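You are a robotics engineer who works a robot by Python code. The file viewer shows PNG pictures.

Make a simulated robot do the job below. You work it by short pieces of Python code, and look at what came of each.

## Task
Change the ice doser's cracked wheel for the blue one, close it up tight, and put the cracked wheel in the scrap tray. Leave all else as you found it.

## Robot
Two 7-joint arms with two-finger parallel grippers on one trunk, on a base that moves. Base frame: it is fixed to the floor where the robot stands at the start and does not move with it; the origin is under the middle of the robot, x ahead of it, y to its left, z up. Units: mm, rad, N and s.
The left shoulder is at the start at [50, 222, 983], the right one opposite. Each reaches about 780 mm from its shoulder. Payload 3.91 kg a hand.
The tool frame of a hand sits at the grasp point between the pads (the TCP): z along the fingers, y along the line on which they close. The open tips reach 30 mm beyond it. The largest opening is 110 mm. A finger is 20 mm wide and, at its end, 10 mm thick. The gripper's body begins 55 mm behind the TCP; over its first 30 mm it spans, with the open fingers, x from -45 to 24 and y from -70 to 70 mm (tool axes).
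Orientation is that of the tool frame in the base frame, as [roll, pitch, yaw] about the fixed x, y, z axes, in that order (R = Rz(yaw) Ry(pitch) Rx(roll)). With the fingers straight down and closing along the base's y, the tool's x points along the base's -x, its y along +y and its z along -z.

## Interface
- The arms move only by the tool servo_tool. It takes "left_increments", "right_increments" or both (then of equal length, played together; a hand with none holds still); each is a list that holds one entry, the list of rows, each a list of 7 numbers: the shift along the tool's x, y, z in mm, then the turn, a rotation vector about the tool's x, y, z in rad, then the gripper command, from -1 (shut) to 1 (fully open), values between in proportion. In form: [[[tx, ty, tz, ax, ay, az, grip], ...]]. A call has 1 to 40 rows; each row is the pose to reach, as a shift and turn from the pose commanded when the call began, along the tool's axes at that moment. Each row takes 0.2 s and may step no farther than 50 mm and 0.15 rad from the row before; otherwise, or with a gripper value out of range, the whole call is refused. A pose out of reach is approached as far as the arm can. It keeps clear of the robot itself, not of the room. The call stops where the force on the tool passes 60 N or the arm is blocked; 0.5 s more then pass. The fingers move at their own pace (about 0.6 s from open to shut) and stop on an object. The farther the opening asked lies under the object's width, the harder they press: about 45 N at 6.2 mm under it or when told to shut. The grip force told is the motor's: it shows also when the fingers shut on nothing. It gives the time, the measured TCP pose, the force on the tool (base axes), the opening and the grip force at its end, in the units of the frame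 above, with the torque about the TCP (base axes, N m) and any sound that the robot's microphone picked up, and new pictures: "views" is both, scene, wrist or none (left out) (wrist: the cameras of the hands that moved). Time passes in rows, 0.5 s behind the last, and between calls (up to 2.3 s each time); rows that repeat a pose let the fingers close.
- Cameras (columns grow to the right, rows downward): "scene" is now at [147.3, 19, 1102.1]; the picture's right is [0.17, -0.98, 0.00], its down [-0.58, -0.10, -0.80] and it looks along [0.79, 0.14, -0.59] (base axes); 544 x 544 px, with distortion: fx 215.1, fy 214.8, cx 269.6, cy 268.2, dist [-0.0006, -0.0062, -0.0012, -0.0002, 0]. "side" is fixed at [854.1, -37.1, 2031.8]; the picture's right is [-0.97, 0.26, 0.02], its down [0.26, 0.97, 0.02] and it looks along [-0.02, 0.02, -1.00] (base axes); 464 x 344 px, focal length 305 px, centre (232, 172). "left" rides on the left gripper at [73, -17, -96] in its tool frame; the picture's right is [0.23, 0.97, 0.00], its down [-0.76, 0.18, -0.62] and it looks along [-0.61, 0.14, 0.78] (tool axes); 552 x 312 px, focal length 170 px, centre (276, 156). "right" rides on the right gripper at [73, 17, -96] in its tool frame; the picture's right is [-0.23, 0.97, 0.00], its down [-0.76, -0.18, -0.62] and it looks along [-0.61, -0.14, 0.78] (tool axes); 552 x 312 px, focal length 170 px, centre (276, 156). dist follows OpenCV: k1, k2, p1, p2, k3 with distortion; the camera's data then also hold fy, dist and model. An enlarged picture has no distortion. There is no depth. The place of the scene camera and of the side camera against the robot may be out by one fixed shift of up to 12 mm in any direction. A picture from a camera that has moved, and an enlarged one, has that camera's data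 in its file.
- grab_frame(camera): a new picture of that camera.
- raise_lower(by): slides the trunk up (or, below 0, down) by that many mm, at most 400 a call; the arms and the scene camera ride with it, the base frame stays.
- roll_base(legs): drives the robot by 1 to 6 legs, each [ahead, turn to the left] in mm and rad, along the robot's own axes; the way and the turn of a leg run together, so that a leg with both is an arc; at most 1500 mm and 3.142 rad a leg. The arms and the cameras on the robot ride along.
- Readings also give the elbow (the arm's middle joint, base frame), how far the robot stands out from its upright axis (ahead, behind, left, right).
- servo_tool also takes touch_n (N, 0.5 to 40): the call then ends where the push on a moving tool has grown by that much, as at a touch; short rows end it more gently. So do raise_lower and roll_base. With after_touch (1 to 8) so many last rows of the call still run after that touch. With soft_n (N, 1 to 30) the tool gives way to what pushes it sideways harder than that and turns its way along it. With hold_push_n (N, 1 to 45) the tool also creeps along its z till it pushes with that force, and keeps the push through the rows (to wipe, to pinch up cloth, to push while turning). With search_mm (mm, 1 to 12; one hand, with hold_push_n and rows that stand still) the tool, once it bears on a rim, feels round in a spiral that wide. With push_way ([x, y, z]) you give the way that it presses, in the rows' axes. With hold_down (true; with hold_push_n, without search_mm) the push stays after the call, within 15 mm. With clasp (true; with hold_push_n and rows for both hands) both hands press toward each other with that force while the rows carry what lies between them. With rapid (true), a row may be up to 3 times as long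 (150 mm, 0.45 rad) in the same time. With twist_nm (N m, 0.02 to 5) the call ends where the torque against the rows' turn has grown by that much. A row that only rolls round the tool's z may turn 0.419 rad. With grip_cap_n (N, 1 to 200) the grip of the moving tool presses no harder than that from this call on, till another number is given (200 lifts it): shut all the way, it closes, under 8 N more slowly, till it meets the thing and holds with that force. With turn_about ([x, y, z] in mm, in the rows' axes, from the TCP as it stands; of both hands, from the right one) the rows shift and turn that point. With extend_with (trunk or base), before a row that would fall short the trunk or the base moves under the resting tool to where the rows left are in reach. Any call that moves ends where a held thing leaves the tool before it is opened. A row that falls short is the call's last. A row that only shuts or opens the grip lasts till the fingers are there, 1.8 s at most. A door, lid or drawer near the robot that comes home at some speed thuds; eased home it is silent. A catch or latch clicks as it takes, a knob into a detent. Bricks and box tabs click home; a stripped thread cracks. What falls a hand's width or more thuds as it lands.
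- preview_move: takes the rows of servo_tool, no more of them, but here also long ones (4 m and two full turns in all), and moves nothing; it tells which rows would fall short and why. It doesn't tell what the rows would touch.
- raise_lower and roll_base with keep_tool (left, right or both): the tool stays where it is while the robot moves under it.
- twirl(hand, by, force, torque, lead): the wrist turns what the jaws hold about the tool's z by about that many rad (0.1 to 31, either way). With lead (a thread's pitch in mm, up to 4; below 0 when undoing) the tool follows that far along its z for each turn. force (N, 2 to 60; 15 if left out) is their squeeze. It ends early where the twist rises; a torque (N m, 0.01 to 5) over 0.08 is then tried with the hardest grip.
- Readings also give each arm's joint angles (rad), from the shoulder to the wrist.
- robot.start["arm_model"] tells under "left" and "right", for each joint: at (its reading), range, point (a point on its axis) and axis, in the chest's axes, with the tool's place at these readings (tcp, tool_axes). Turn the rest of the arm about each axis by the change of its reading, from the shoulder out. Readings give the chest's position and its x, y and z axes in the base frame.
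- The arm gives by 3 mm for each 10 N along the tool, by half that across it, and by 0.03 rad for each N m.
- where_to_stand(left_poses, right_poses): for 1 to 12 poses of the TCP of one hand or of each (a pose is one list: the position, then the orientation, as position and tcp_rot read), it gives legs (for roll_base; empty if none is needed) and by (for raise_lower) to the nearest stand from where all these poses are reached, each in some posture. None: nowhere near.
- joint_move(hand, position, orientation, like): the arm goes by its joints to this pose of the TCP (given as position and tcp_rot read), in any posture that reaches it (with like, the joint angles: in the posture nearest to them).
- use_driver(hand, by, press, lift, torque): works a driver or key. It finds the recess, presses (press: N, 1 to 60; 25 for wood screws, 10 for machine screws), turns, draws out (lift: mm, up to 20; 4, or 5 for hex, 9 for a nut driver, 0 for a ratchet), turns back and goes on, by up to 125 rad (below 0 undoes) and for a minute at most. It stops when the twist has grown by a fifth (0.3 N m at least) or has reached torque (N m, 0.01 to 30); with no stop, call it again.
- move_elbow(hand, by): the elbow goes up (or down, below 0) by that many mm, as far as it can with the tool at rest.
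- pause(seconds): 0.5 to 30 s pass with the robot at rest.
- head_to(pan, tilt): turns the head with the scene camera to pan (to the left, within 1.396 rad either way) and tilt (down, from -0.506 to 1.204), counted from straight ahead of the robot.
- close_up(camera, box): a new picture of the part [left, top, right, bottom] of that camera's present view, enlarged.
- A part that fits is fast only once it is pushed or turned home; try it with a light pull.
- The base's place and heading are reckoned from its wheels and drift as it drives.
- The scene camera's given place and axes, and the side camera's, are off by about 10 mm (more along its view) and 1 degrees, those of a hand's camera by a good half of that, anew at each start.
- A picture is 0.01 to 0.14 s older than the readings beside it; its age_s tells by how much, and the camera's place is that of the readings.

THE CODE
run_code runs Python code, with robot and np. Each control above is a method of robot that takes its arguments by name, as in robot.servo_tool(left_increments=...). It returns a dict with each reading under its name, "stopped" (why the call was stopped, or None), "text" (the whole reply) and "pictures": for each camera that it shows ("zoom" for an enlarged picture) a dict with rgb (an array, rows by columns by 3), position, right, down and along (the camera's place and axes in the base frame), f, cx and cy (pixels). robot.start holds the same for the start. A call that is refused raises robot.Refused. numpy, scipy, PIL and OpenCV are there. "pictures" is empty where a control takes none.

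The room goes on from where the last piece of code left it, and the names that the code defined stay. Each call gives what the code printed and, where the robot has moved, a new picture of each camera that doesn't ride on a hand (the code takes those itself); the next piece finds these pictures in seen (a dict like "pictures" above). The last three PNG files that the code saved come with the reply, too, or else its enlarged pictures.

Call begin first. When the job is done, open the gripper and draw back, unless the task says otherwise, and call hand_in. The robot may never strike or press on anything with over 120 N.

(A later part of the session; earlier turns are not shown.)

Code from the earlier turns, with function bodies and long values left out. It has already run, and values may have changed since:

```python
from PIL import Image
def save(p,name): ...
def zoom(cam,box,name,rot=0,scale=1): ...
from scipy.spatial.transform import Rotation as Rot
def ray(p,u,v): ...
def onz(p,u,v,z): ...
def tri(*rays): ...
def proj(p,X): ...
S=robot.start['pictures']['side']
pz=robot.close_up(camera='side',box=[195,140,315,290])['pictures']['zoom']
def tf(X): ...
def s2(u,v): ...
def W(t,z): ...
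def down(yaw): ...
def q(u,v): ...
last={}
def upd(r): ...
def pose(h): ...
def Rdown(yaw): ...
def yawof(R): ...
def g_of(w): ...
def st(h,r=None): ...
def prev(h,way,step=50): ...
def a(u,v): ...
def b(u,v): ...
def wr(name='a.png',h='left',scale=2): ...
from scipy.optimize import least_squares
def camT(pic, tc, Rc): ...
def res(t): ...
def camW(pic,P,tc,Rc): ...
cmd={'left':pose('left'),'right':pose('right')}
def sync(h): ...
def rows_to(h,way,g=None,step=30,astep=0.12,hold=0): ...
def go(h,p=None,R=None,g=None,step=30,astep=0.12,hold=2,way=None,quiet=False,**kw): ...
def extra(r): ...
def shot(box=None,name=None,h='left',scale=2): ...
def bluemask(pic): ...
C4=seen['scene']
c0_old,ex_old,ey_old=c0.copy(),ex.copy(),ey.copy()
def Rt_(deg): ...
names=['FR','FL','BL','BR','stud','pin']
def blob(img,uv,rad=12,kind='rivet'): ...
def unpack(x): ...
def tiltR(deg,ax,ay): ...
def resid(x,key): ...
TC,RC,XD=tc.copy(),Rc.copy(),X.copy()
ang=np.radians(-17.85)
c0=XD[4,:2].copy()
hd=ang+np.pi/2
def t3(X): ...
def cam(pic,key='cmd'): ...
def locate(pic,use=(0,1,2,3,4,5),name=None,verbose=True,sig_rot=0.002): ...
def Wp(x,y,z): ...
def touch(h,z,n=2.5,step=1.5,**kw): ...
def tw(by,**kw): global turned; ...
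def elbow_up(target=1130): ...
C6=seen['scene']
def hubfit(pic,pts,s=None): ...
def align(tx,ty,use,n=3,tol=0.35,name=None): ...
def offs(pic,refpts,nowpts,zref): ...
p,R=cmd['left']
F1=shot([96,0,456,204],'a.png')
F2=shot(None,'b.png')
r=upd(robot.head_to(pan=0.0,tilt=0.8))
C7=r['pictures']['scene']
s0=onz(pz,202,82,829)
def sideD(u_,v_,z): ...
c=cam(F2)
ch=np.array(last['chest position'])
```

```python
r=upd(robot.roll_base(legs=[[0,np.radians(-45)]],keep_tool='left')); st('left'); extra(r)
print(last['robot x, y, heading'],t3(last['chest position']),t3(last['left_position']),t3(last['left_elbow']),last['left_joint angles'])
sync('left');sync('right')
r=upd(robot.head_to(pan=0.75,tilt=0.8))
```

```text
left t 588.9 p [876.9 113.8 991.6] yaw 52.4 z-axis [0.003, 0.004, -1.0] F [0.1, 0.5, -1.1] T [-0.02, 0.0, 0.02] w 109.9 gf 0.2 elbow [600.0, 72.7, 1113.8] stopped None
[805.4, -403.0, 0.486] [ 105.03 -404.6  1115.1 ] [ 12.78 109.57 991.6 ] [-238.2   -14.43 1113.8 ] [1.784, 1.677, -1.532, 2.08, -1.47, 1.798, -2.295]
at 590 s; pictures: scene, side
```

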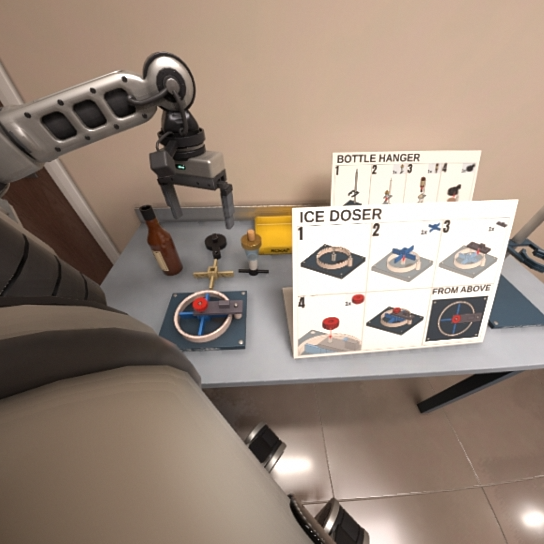

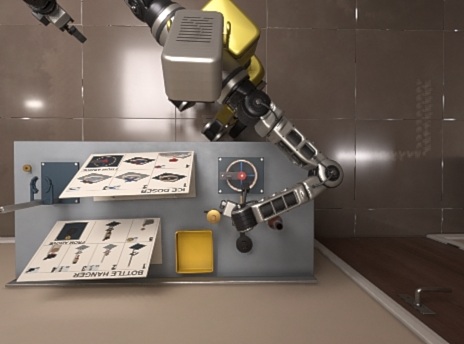

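```python
go('left',Wp(0,70,900),Rt_(0),g=g_of(22),step=15,hold=6); print(t3(last['left_elbow']),last['left_joint angles'])
H1=shot([96,0,456,204],'a.png')
c=cam(H1); im=np.array(Image.fromarray(H1['rgb']).resize((1104,624)))
for k in range(6): print(names[k],proj(c,XD[k])*2)
```

```text
left t 593.1 p [851.5  80.9 901.5] yaw 72.1 z-axis [0.002, -0.001, -1.0] F [0.1, 1.2, -1.1] T [-0.02, -0.02, -0.01] w 21.6 gf 0.0 elbow [562.4, 48.6, 1110.1] stopped None
   meas-cmd [-1.11  0.85  1.5 ] [-0.0008, -0.0025, -0.0007]
[-266.6   -48.89 1110.1 ] [1.602, 1.813, -1.695, 2.262, -1.637, 1.499, -1.918]
FR [ 326.23 -344.24]
FL [959.34 -91.01]
BL [745.13 340.91]
BR [336.02 242.77]
stud [614.78 114.83]
pin [315.1   22.62]
at 593 s; pictures: scene, side, a.png
```

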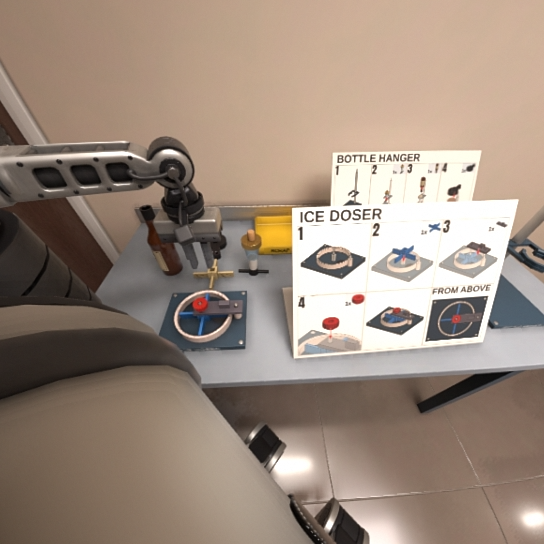

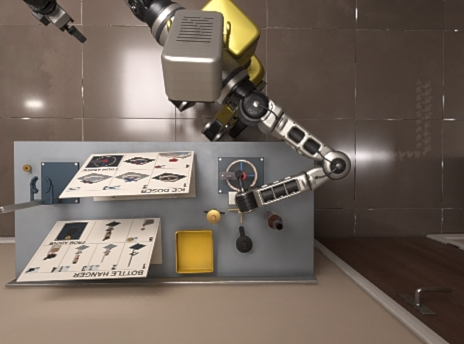

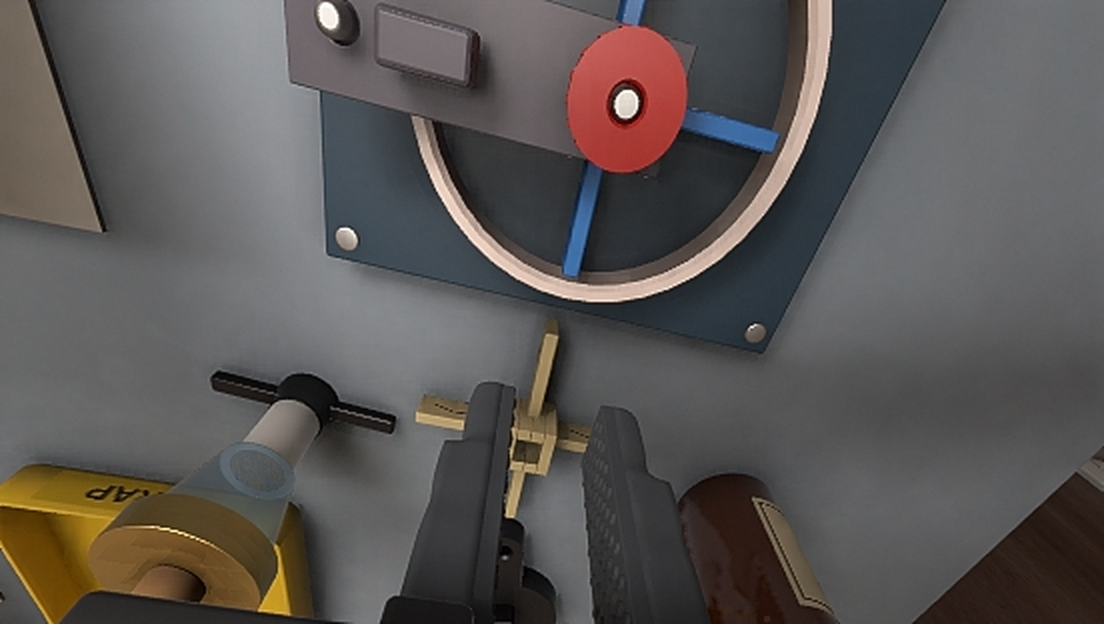

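```python
ks=(2,3,4,5); obsW=np.array([onz(c,u_/2,v_/2,XD[k,2]) for k,(u_,v_) in zip(ks,((755,332),(346,238),(626,103),(328,16)))])
mod=np.array([tf(XD[k]) for k in ks])
def f(x):
    e1=np.array([np.cos(x[2]),np.sin(x[2])]);e2=np.array([-e1[1],e1[0]])
    return (x[:2]+mod[:,:1]*e1+mod[:,1:]*e2-obsW[:,:2]).ravel()
so=least_squares(f,[*c0,ang]);print(so.x[:2]-c0,np.degrees(so.x[2]-ang),so.fun)
XDm=np.array([t3(x) for x in XD])
c0=so.x[:2].copy();ang=so.x[2];ex=np.array([np.cos(ang),np.sin(ang)]);ey=np.array([-ex[1],ex[0]]);hd=ang+np.pi/2
XD=np.array([Wp(*x) for x in XDm])
print('paddle tip',t3(onz(c,551/2,336/2,777.8)),'root',t3(onz(c,535/2,415/2,777.8)))
go('left',Wp(0,109,880),Rt_(0),step=12,hold=0)
r=go('left',Wp(0,109,815),Rt_(0),step=5,hold=3,touch_n=4); print(t3(last['left_elbow']))
H2=shot([96,0,456,204],'a.png')
```

```text
[-3.28 -2.45] 0.7116798472084325 [-0.77  0.58  0.65  0.22 -0.46 -0.2   0.58 -0.59]
paddle tip [  0.25  86.27 777.8 ] root [ -1.06 126.53 777.8 ]
left t 594.4 p [858.1 116.5 879.5] yaw 73.1 z-axis [0.002, -0.002, -1.0] F [0.0, 0.2, 0.5] T [-0.01, 0.01, 0.01] w 21.6 gf 0.0 elbow [582.0, 61.0, 1111.6] stopped None
   meas-cmd [-1.89  1.37 -0.5 ] [-0.0017, -0.0022, 0.0049]
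left t 597.7 p [858.6 114.6 815.8] yaw 73.1 z-axis [0.002, -0.002, -1.0] F [0.4, 0.3, 0.2] T [-0.02, -0.01, 0.03] w 21.6 gf 0.0 elbow [596.0, 71.6, 1113.7] stopped None
   meas-cmd [-1.39 -0.53  0.8 ] [-0.0017, -0.0022, 0.0049]
[-239.44  -10.39 1113.7 ]
at 598 s; pictures: scene, side, a.png
```

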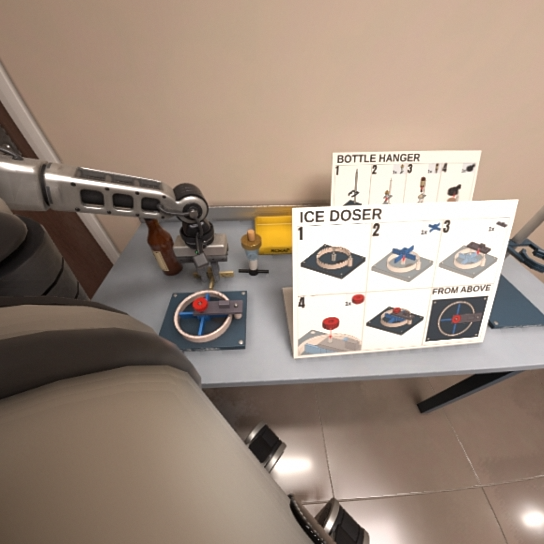

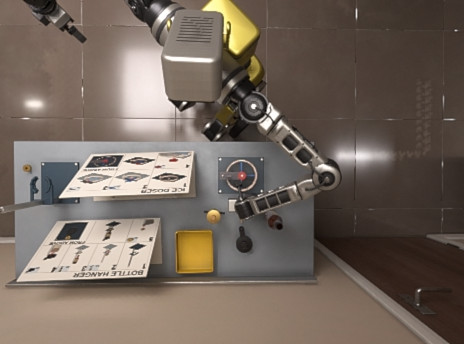

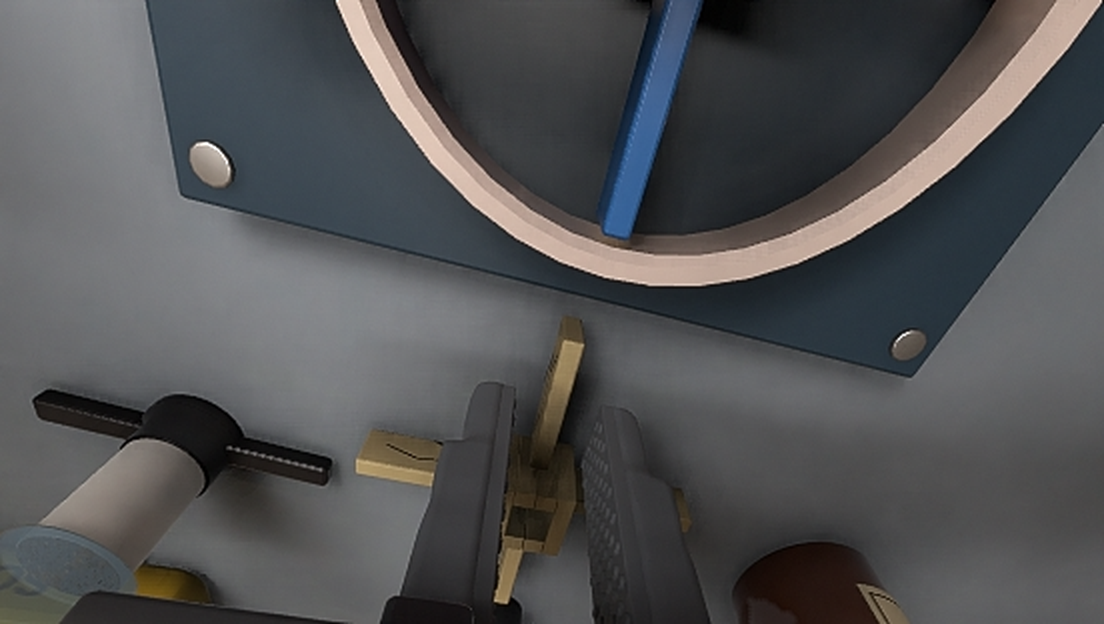

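```python
r=go('left',Wp(-0.3,110,791.5),Rt_(0),step=2,hold=2,touch_n=3)
go('left',g=-1,hold=6,grip_cap_n=30)
p,R=cmd['left']
go('left',p+[0,0,8],R,step=2,hold=3)
H3=shot([96,0,456,204],'a.png')
go('left',Wp(0,105,900),R,step=12,hold=0)
go('left',Wp(10,110,975),R,step=12,hold=2); print(t3(last['left_elbow']))
prev('left',[(Wp(60,230,975),Rt_(0)),(Wp(190,272,975),Rt_(0)),(Wp(190,272,795),Rt_(0))])
wr('b.png')
```

```text
left t 600.7 p [859.2 116.7 790.7] yaw 73.1 z-axis [0.002, -0.002, -1.0] F [-0.4, -0.1, 0.2] T [-0.01, 0.03, -0.01] w 21.6 gf 0.0 elbow [604.2, 77.3, 1111.8] stopped None
   meas-cmd [-0.8   0.53 -0.8 ] [-0.0017, -0.0022, 0.0049]
left t 602.9 p [859.2 116.7 790.7] yaw 73.1 z-axis [0.001, 0.001, -1.0] F [-0.4, 0.7, 0.3] T [0.0, 0.07, 0.03] w 4.9 gf 27.4 elbow [604.2, 77.3, 1111.8] stopped None
   meas-cmd [-0.8   0.53 -0.8 ] [0.0008, -0.0009, 0.0049]
left t 604.4 p [859.2 116.8 799.2] yaw 73.1 z-axis [0.002, -0.002, -1.0] F [-0.6, 0.6, -1.5] T [-0.03, -0.01, 0.02] w 4.9 gf 28.2 elbow [600.2, 73.6, 1112.2] stopped None
   meas-cmd [-0.8   0.63 -0.3 ] [-0.0017, -0.0022, 0.0049]
left t 606.7 p [857.9 110.3 900.6] yaw 73.1 z-axis [0.002, -0.002, -1.0] F [0.6, -0.1, 0.2] T [-0.02, 0.0, -0.04] w 4.9 gf 28.0 elbow [576.1, 59.8, 1110.9] stopped None
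   meas-cmd [-0.91 -1.01  0.6 ] [-0.0017, -0.0022, 0.0049]
left t 608.6 p [869.4 113.4 975.4] yaw 73.1 z-axis [0.002, -0.002, -1.0] F [0.1, 0.0, 0.4] T [0.0, -0.04, 0.02] w 4.9 gf 27.4 elbow [585.6, 71.0, 1117.6] stopped None
   meas-cmd [-0.44  0.26  0.4 ] [-0.0017, -0.0022, 0.0049]
[-249.2   -14.03 1117.6 ]
every row is in reach
at 609 s; pictures: scene, side, a.png, b.png
```

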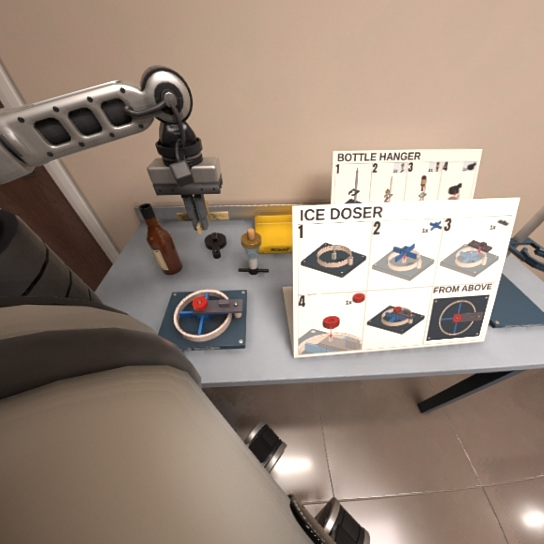

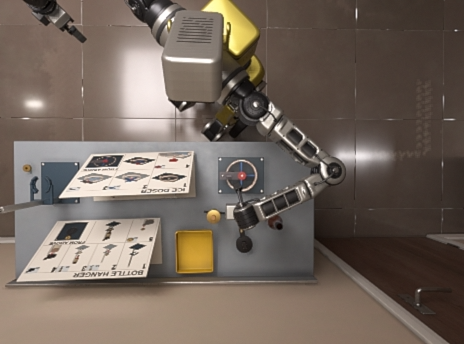

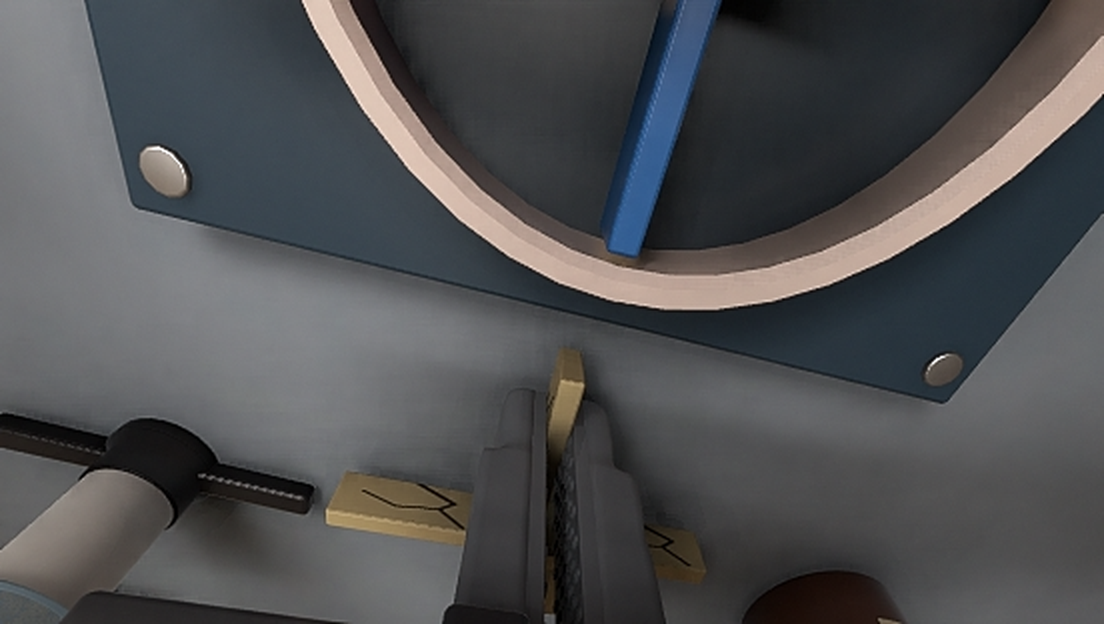

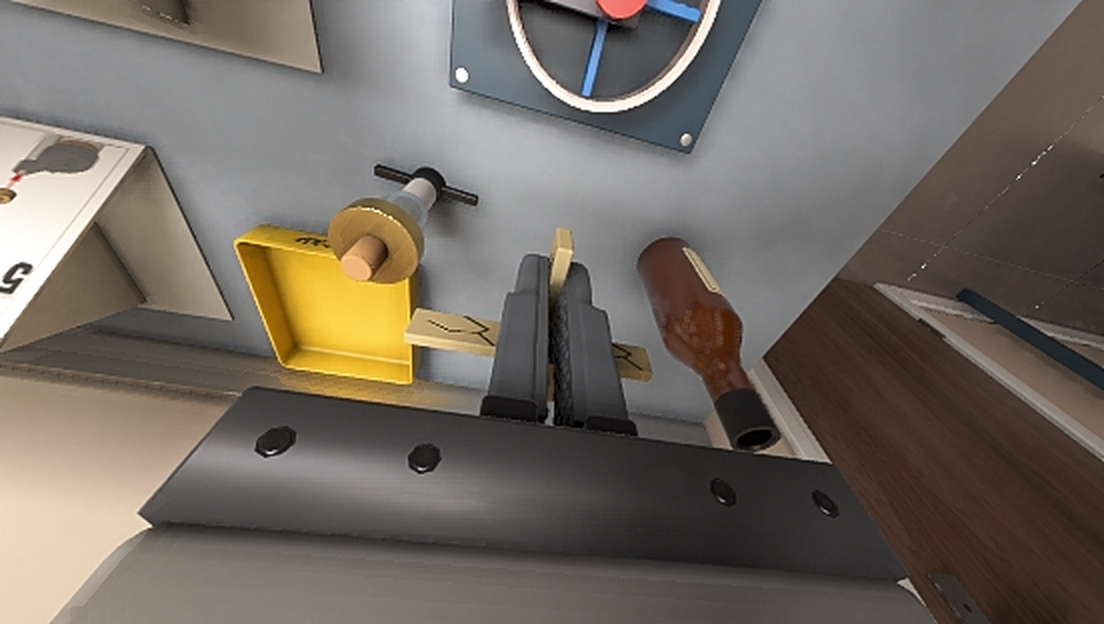

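```python
for t in ((50,200,975),(120,255,965),(190,275,940)):
    r=go('left',Wp(*t),Rt_(0),step=15,hold=1); print(t3(last['left_elbow']))
    if r['stopped']: break
H4=shot(None,'a.png')
zoom('scene',[215,130,345,290],'c.png',0,1.5)
```

```text
left t 610.5 p [935.4 187.  974.7] yaw 73.1 z-axis [0.002, -0.002, -1.0] F [0.8, -0.5, -0.6] T [0.0, -0.03, -0.03] w 4.9 gf 28.1 elbow [663.3, 103.3, 1116.0] stopped None
   meas-cmd [ 0.82 -0.35 -0.3 ] [-0.0017, -0.0022, 0.0049]
[-184.47   39.74 1116.  ]
left t 612.3 p [1017.8  218.8  964.7] yaw 73.1 z-axis [0.003, 0.0, -1.0] F [-0.1, 0.2, -0.7] T [0.01, 0.02, -0.01] w 4.9 gf 28.1 elbow [750.6, 116.0, 1116.0] stopped None
   meas-cmd [ 0.12 -0.48 -0.3 ] [0.0002, -0.0028, 0.0049]
[-104.79   77.6  1116.  ]
left t 614.0 p [1090.   217.7  941. ] yaw 73.1 z-axis [0.003, 0.0, -1.0] F [-0.4, -0.6, -0.3] T [-0.04, 0.01, 0.01] w 4.9 gf 28.0 elbow [824.1, 104.6, 1110.7] stopped None
   meas-cmd [-0.47 -0.07  1.  ] [0.0002, -0.0028, 0.0049]
[ -31.19   88.36 1110.7 ]
at 614 s; pictures: scene, side, a.png, c.png
```

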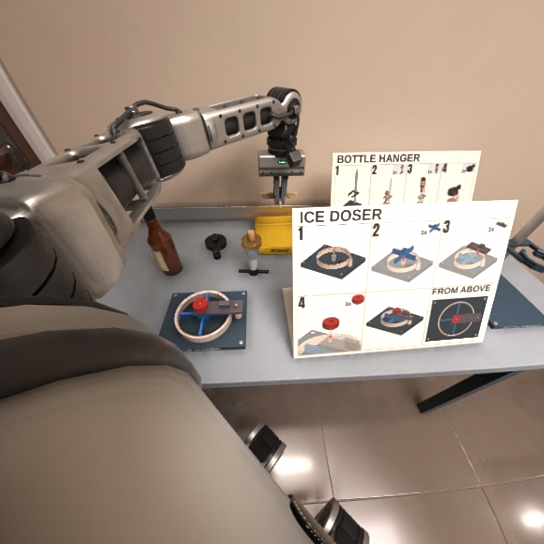

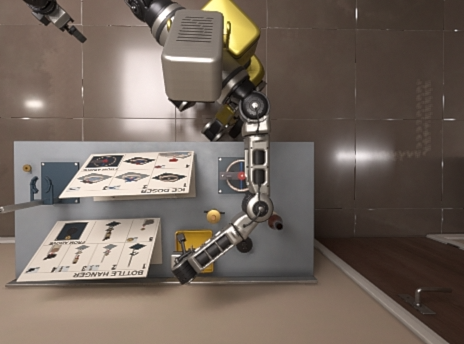

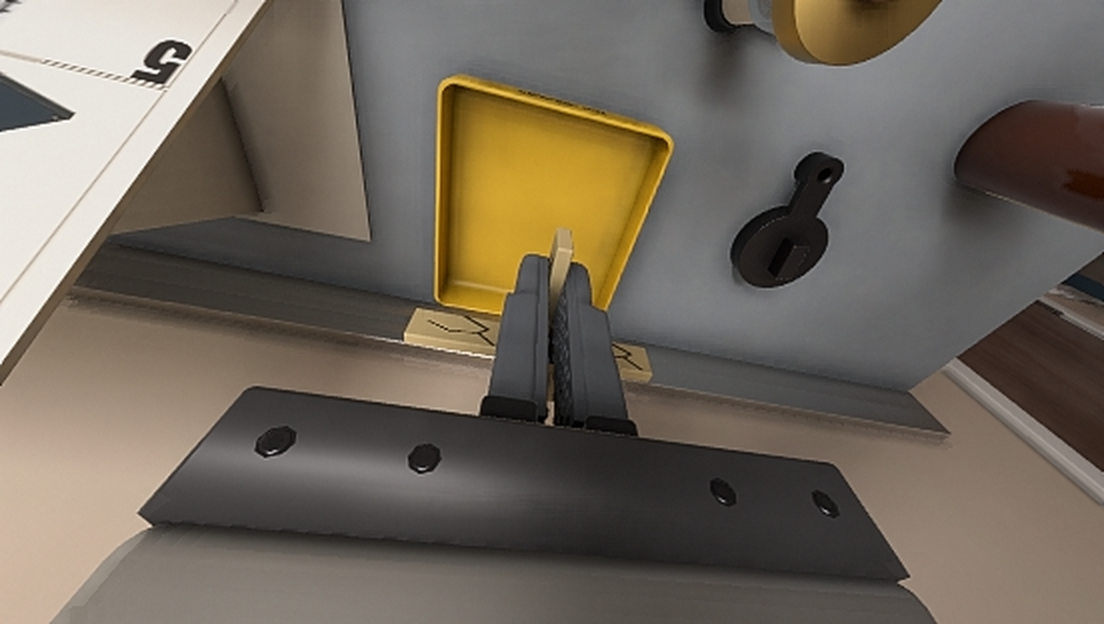

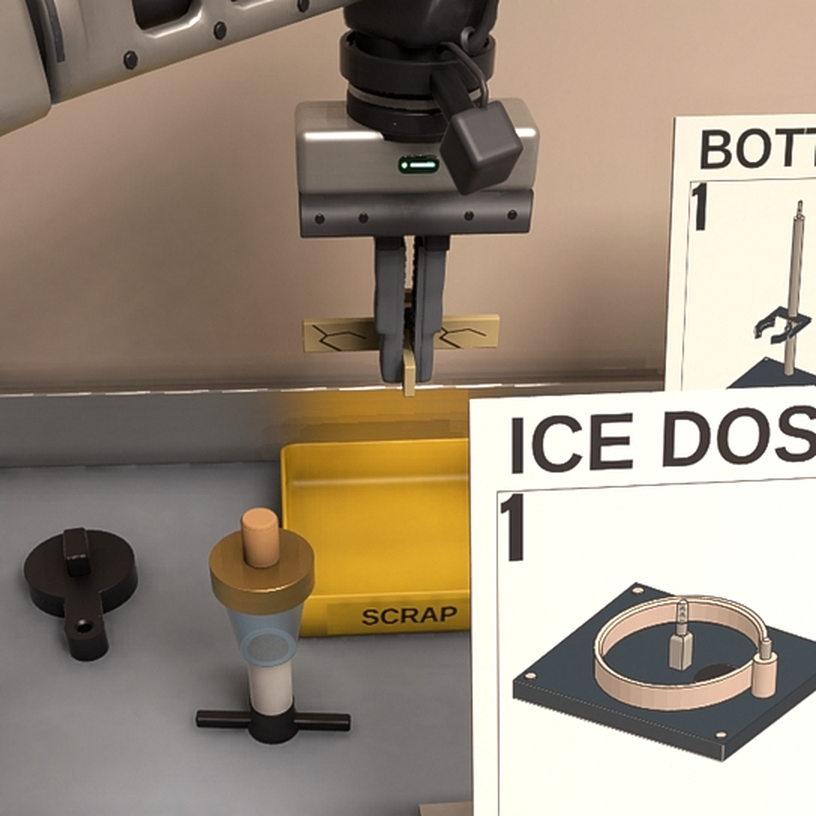

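```python
c=cam(H4)
for uv in ((440,78),(677,137),(434,303)): print(t3(onz(c,uv[0]/2,uv[1]/2,793)))
a_=t3(onz(c,677/2,137/2,793));b_=t3(onz(c,434/2,303/2,793));ctr=(a_+b_)/2;print(ctr)
go('left',Wp(ctr[0],ctr[1]-30,850),Rt_(0),step=12,hold=0); print(t3(last['left_elbow']))
r=go('left',Wp(ctr[0],ctr[1]-30,804),Rt_(0),step=4,hold=0,touch_n=3)
if not r['stopped']: r=touch('left',786,n=2.5,step=1)
print(t3(last['left_elbow']))
wr('a.png')
```

```text
[266.64 229.91 793.  ]
[119.8  226.28 793.  ]
[265.94 396.41 793.  ]
[192.87 311.35 793.  ]
left t 616.0 p [1092.6  222.3  849.6] yaw 73.1 z-axis [0.0, -0.001, -1.0] F [0.0, -0.4, -0.7] T [-0.03, -0.02, 0.0] w 4.9 gf 28.0 elbow [833.3, 97.2, 1073.9] stopped None
   meas-cmd [-2.48 -0.69 -0.4 ] [-0.0011, -0.0003, 0.0049]
[ -20.22   84.   1073.9 ]
left t 618.9 p [1095.   224.4  803.1] yaw 73.1 z-axis [0.0, -0.001, -1.0] F [0.6, 1.2, -0.4] T [0.0, 0.02, 0.01] w 4.9 gf 27.9 elbow [845.5, 91.8, 1054.1] stopped None
   meas-cmd [-0.08  1.41 -0.9 ] [-0.0011, -0.0003, 0.0049]
  (resynced)
left t 621.8 p [1093.6  222.1  794.4] yaw 73.1 z-axis [0.001, 0.001, -1.0] F [0.1, -1.6, 1.0] T [0.02, 0.02, 0.02] w 4.9 gf 27.6 elbow [846.9, 91.6, 1051.4] stopped stopped in row 12 (left hand): the force on the tool changed by as much as was asked; the commanded pose now lies on the row's line, as far along as the tool got
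   meas-cmd [-1.48 -0.89  8.4 ] [0.0008, -0.0009, 0.0049]
  | stopped in row 12 (left hand): the force on the tool changed by as much as was asked; the commanded pose now lies on the row's line, as far along as the tool got
[  -5.57   82.66 1051.4 ]
at 622 s; pictures: scene, side, a.png
```

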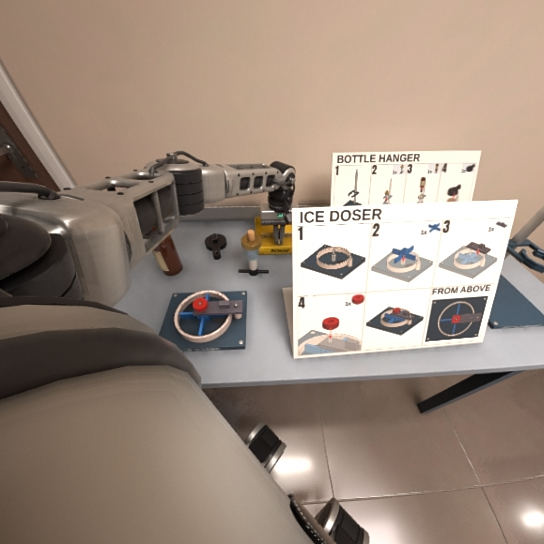

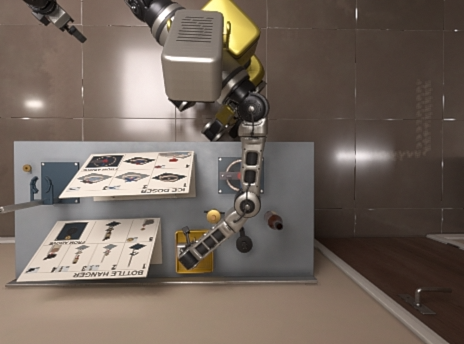

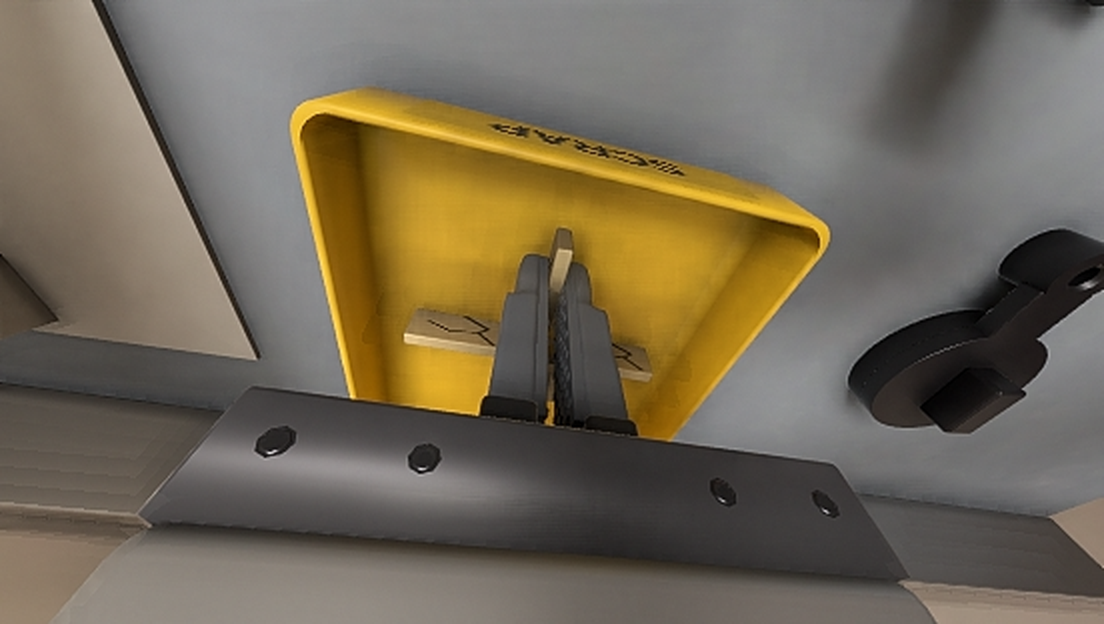

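```python
go('left',g=g_of(24),hold=4)
p,R=cmd['left']
go('left',[p[0],p[1],860],R,step=10,hold=0)
go('left',Wp(190,275,950),R,step=15,hold=2)
wr('a.png')
for t in ((120,250,985),(40,180,1010),(-20,60,1040)):
    r=go('left',Wp(*t),Rt_(0),step=18,hold=1,g=1 if t[0]<0 else None); print(t3(last['left_elbow']))
    if r['stopped']: break
```

```text
left t 623.2 p [1093.6  222.1  794.4] yaw 73.1 z-axis [0.001, 0.001, -1.0] F [0.1, -0.3, -0.2] T [0.01, 0.02, 0.01] w 24.0 gf 0.0 elbow [846.9, 91.6, 1051.4] stopped None
   meas-cmd [-1.48 -0.89  0.  ] [0.0008, -0.0009, 0.0049]
left t 625.0 p [1093.3  222.5  861.6] yaw 73.1 z-axis [0.001, 0.001, -1.0] F [0.2, -0.3, -0.4] T [0.0, 0.02, -0.03] w 24.0 gf 0.1 elbow [833.1, 95.2, 1077.5] stopped None
   meas-cmd [-1.78 -0.49  1.6 ] [0.0008, -0.0009, 0.0049]
left t 626.9 p [1089.3  217.2  951.5] yaw 73.1 z-axis [0.001, 0.001, -1.0] F [0.2, -0.1, 0.2] T [-0.02, 0.01, 0.0] w 24.0 gf 0.1 elbow [821.2, 104.7, 1113.0] stopped None
   meas-cmd [-1.17 -0.57  1.5 ] [0.0008, -0.0009, 0.0049]
left t 628.4 p [1016.7  213.9  984.8] yaw 73.1 z-axis [0.003, 0.0, -1.0] F [0.6, 0.5, -0.6] T [0.0, -0.02, -0.01] w 24.0 gf 0.1 elbow [750.4, 117.1, 1119.0] stopped None
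   meas-cmd [ 0.49 -0.61 -0.2 ] [0.0002, -0.0028, 0.0049]
[-105.3    78.59 1119.  ]
left t 630.3 p [ 917.   170.5 1010.3] yaw 73.1 z-axis [0.001, 0.001, -1.0] F [0.0, -0.2, 0.0] T [0.02, -0.02, 0.01] w 24.0 gf 0.1 elbow [650.1, 95.0, 1124.1] stopped None
   meas-cmd [-2.13 -0.69  0.3 ] [0.0008, -0.0009, 0.0049]
[-194.64   27.92 1124.1 ]
left t 632.5 p [ 826.1   74.7 1038.7] yaw 73.1 z-axis [0.002, -0.002, -1.0] F [0.5, 0.9, 0.5] T [-0.03, -0.02, 0.01] w 110.0 gf 0.0 elbow [561.5, 49.9, 1117.7] stopped None
   meas-cmd [-0.34  0.5  -1.3 ] [-0.0017, -0.0022, 0.0049]
[-266.01  -41.29 1117.7 ]
at 633 s; pictures: scene, side, a.png
```

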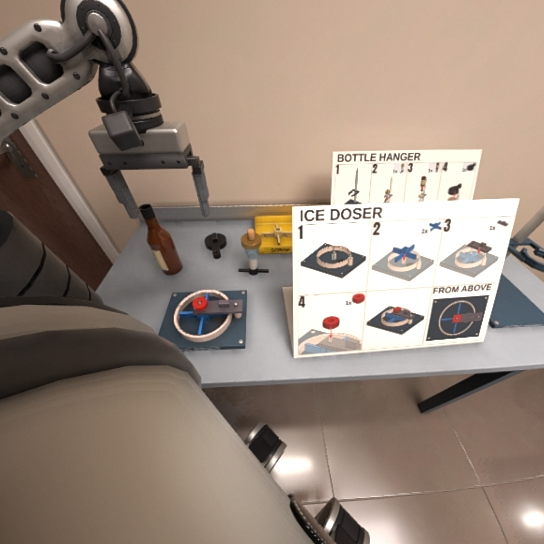

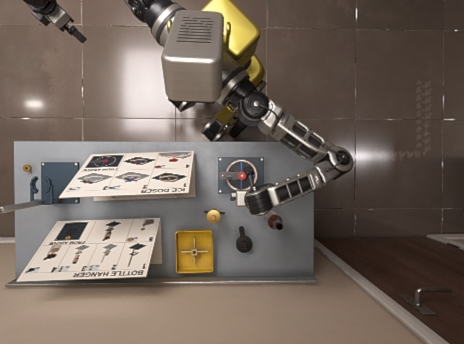

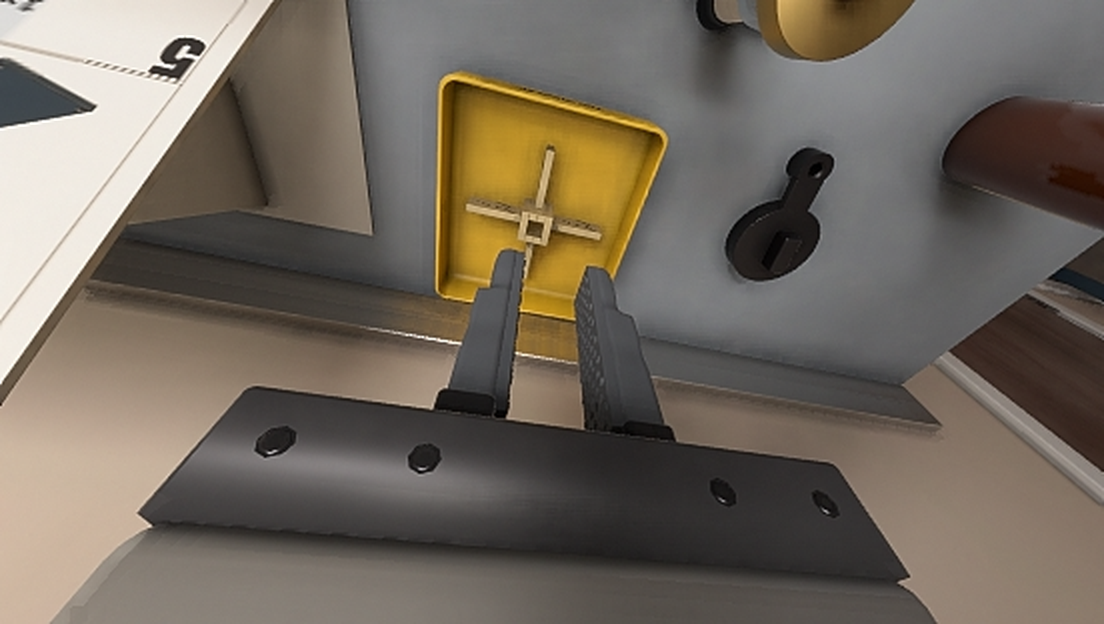

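```python
r=upd(robot.roll_base(legs=[[-330,0]])); print(r['stopped'],t3(last['left_position']),t3(last['chest position']))
r=upd(robot.head_to(pan=0.35,tilt=0.7))
pe=zoom('side',[195,140,315,290],'a.png',0,2)
Sn=robot.grab_frame(camera='side')['pictures']['side']
Image.fromarray(np.vstack([S['rgb'][130:295,:330],Sn['rgb'][130:295,:330]])).resize((990,990),Image.LANCZOS).save('b.png')
sc=r['pictures']['scene']; uv=proj(sc,Wp(10,0,800)); 
zoom('scene',[uv[0]-42,uv[1]-42,uv[0]+42,uv[1]+42],'c.png',0,1.5)
```

```text
None [-255.49 -177.23 1038.7 ] [-134.68 -639.24 1113.3 ]
at 636 s; pictures: scene, side, a.png, b.png, c.png
```

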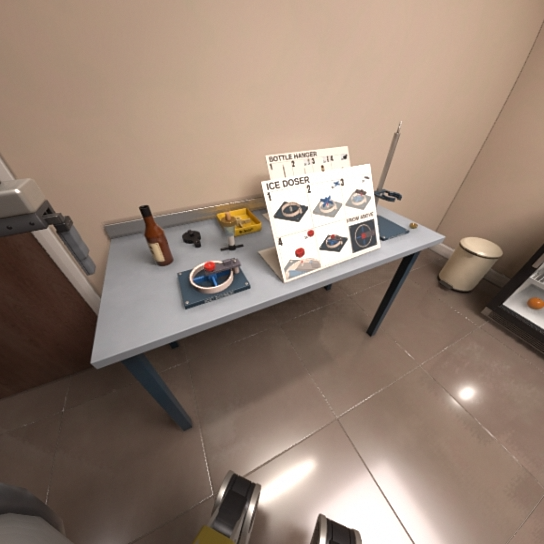

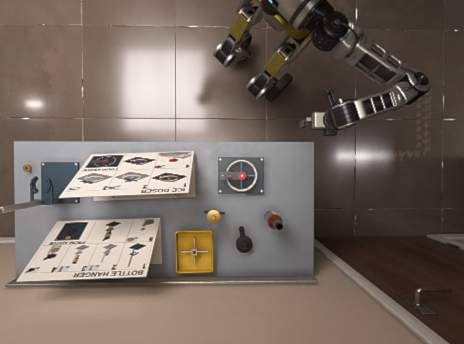

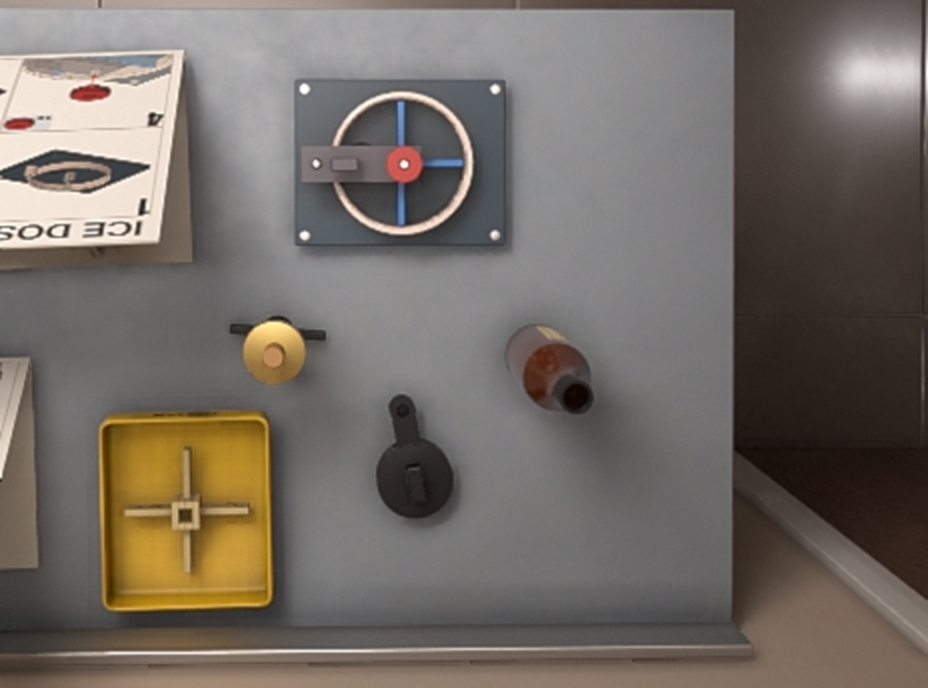

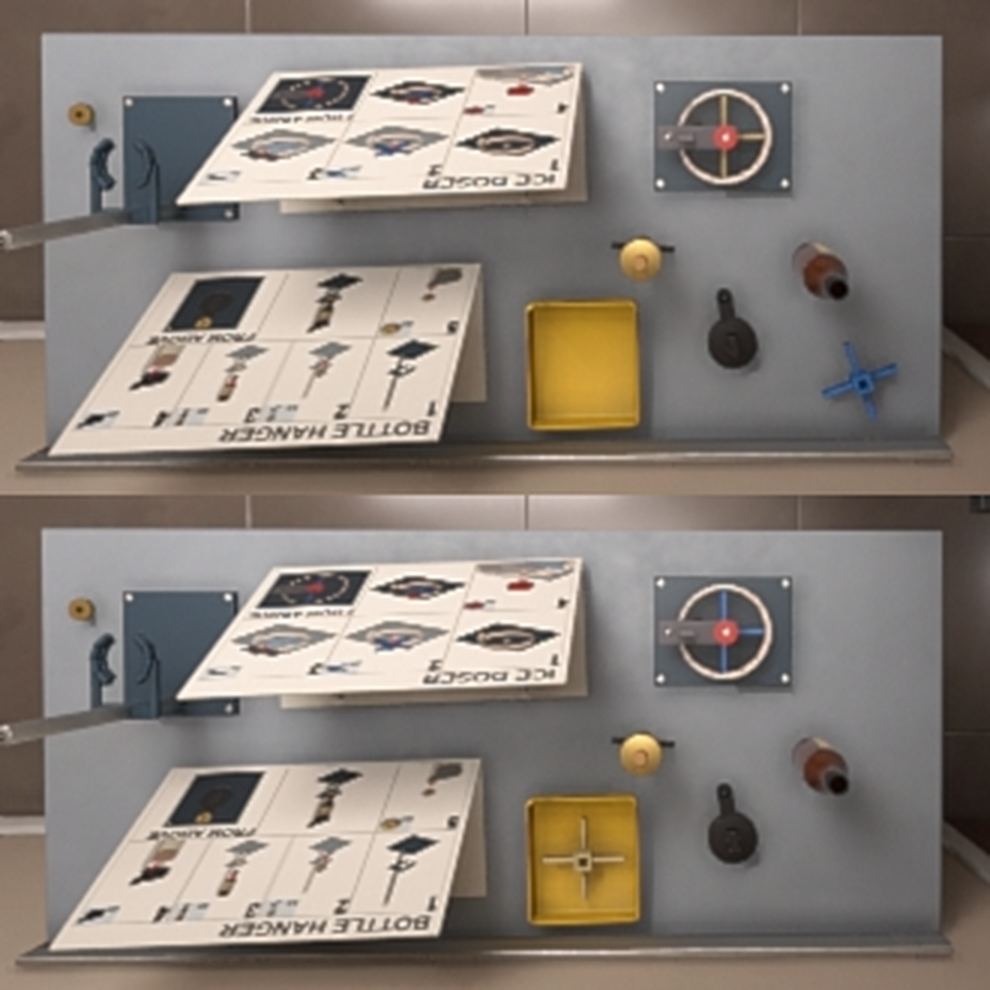

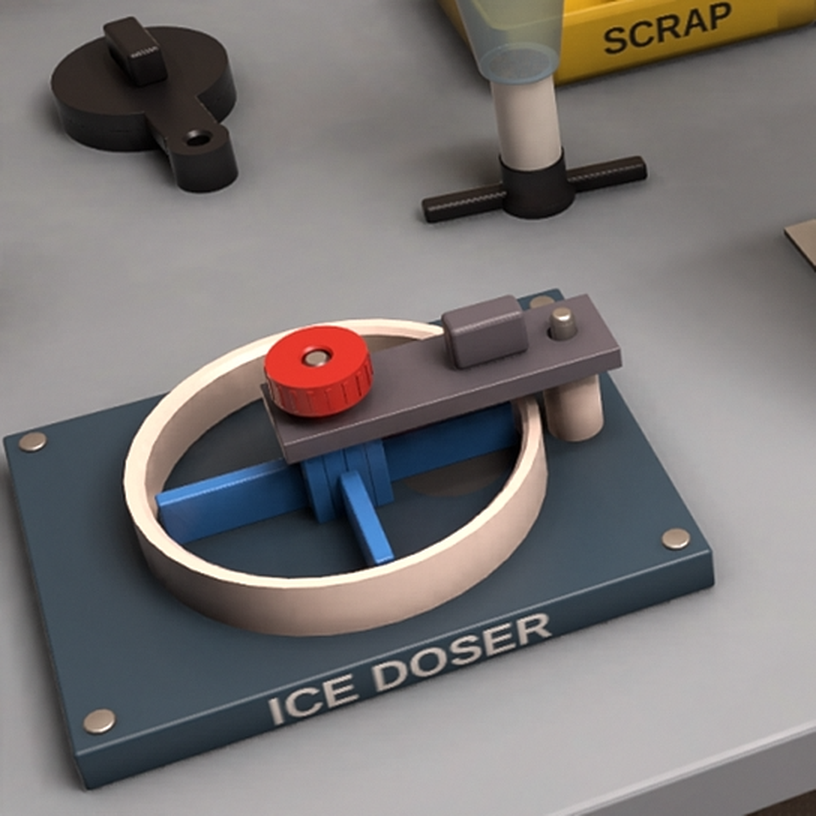

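Request:
hand_in()

```text
Handed in.
```

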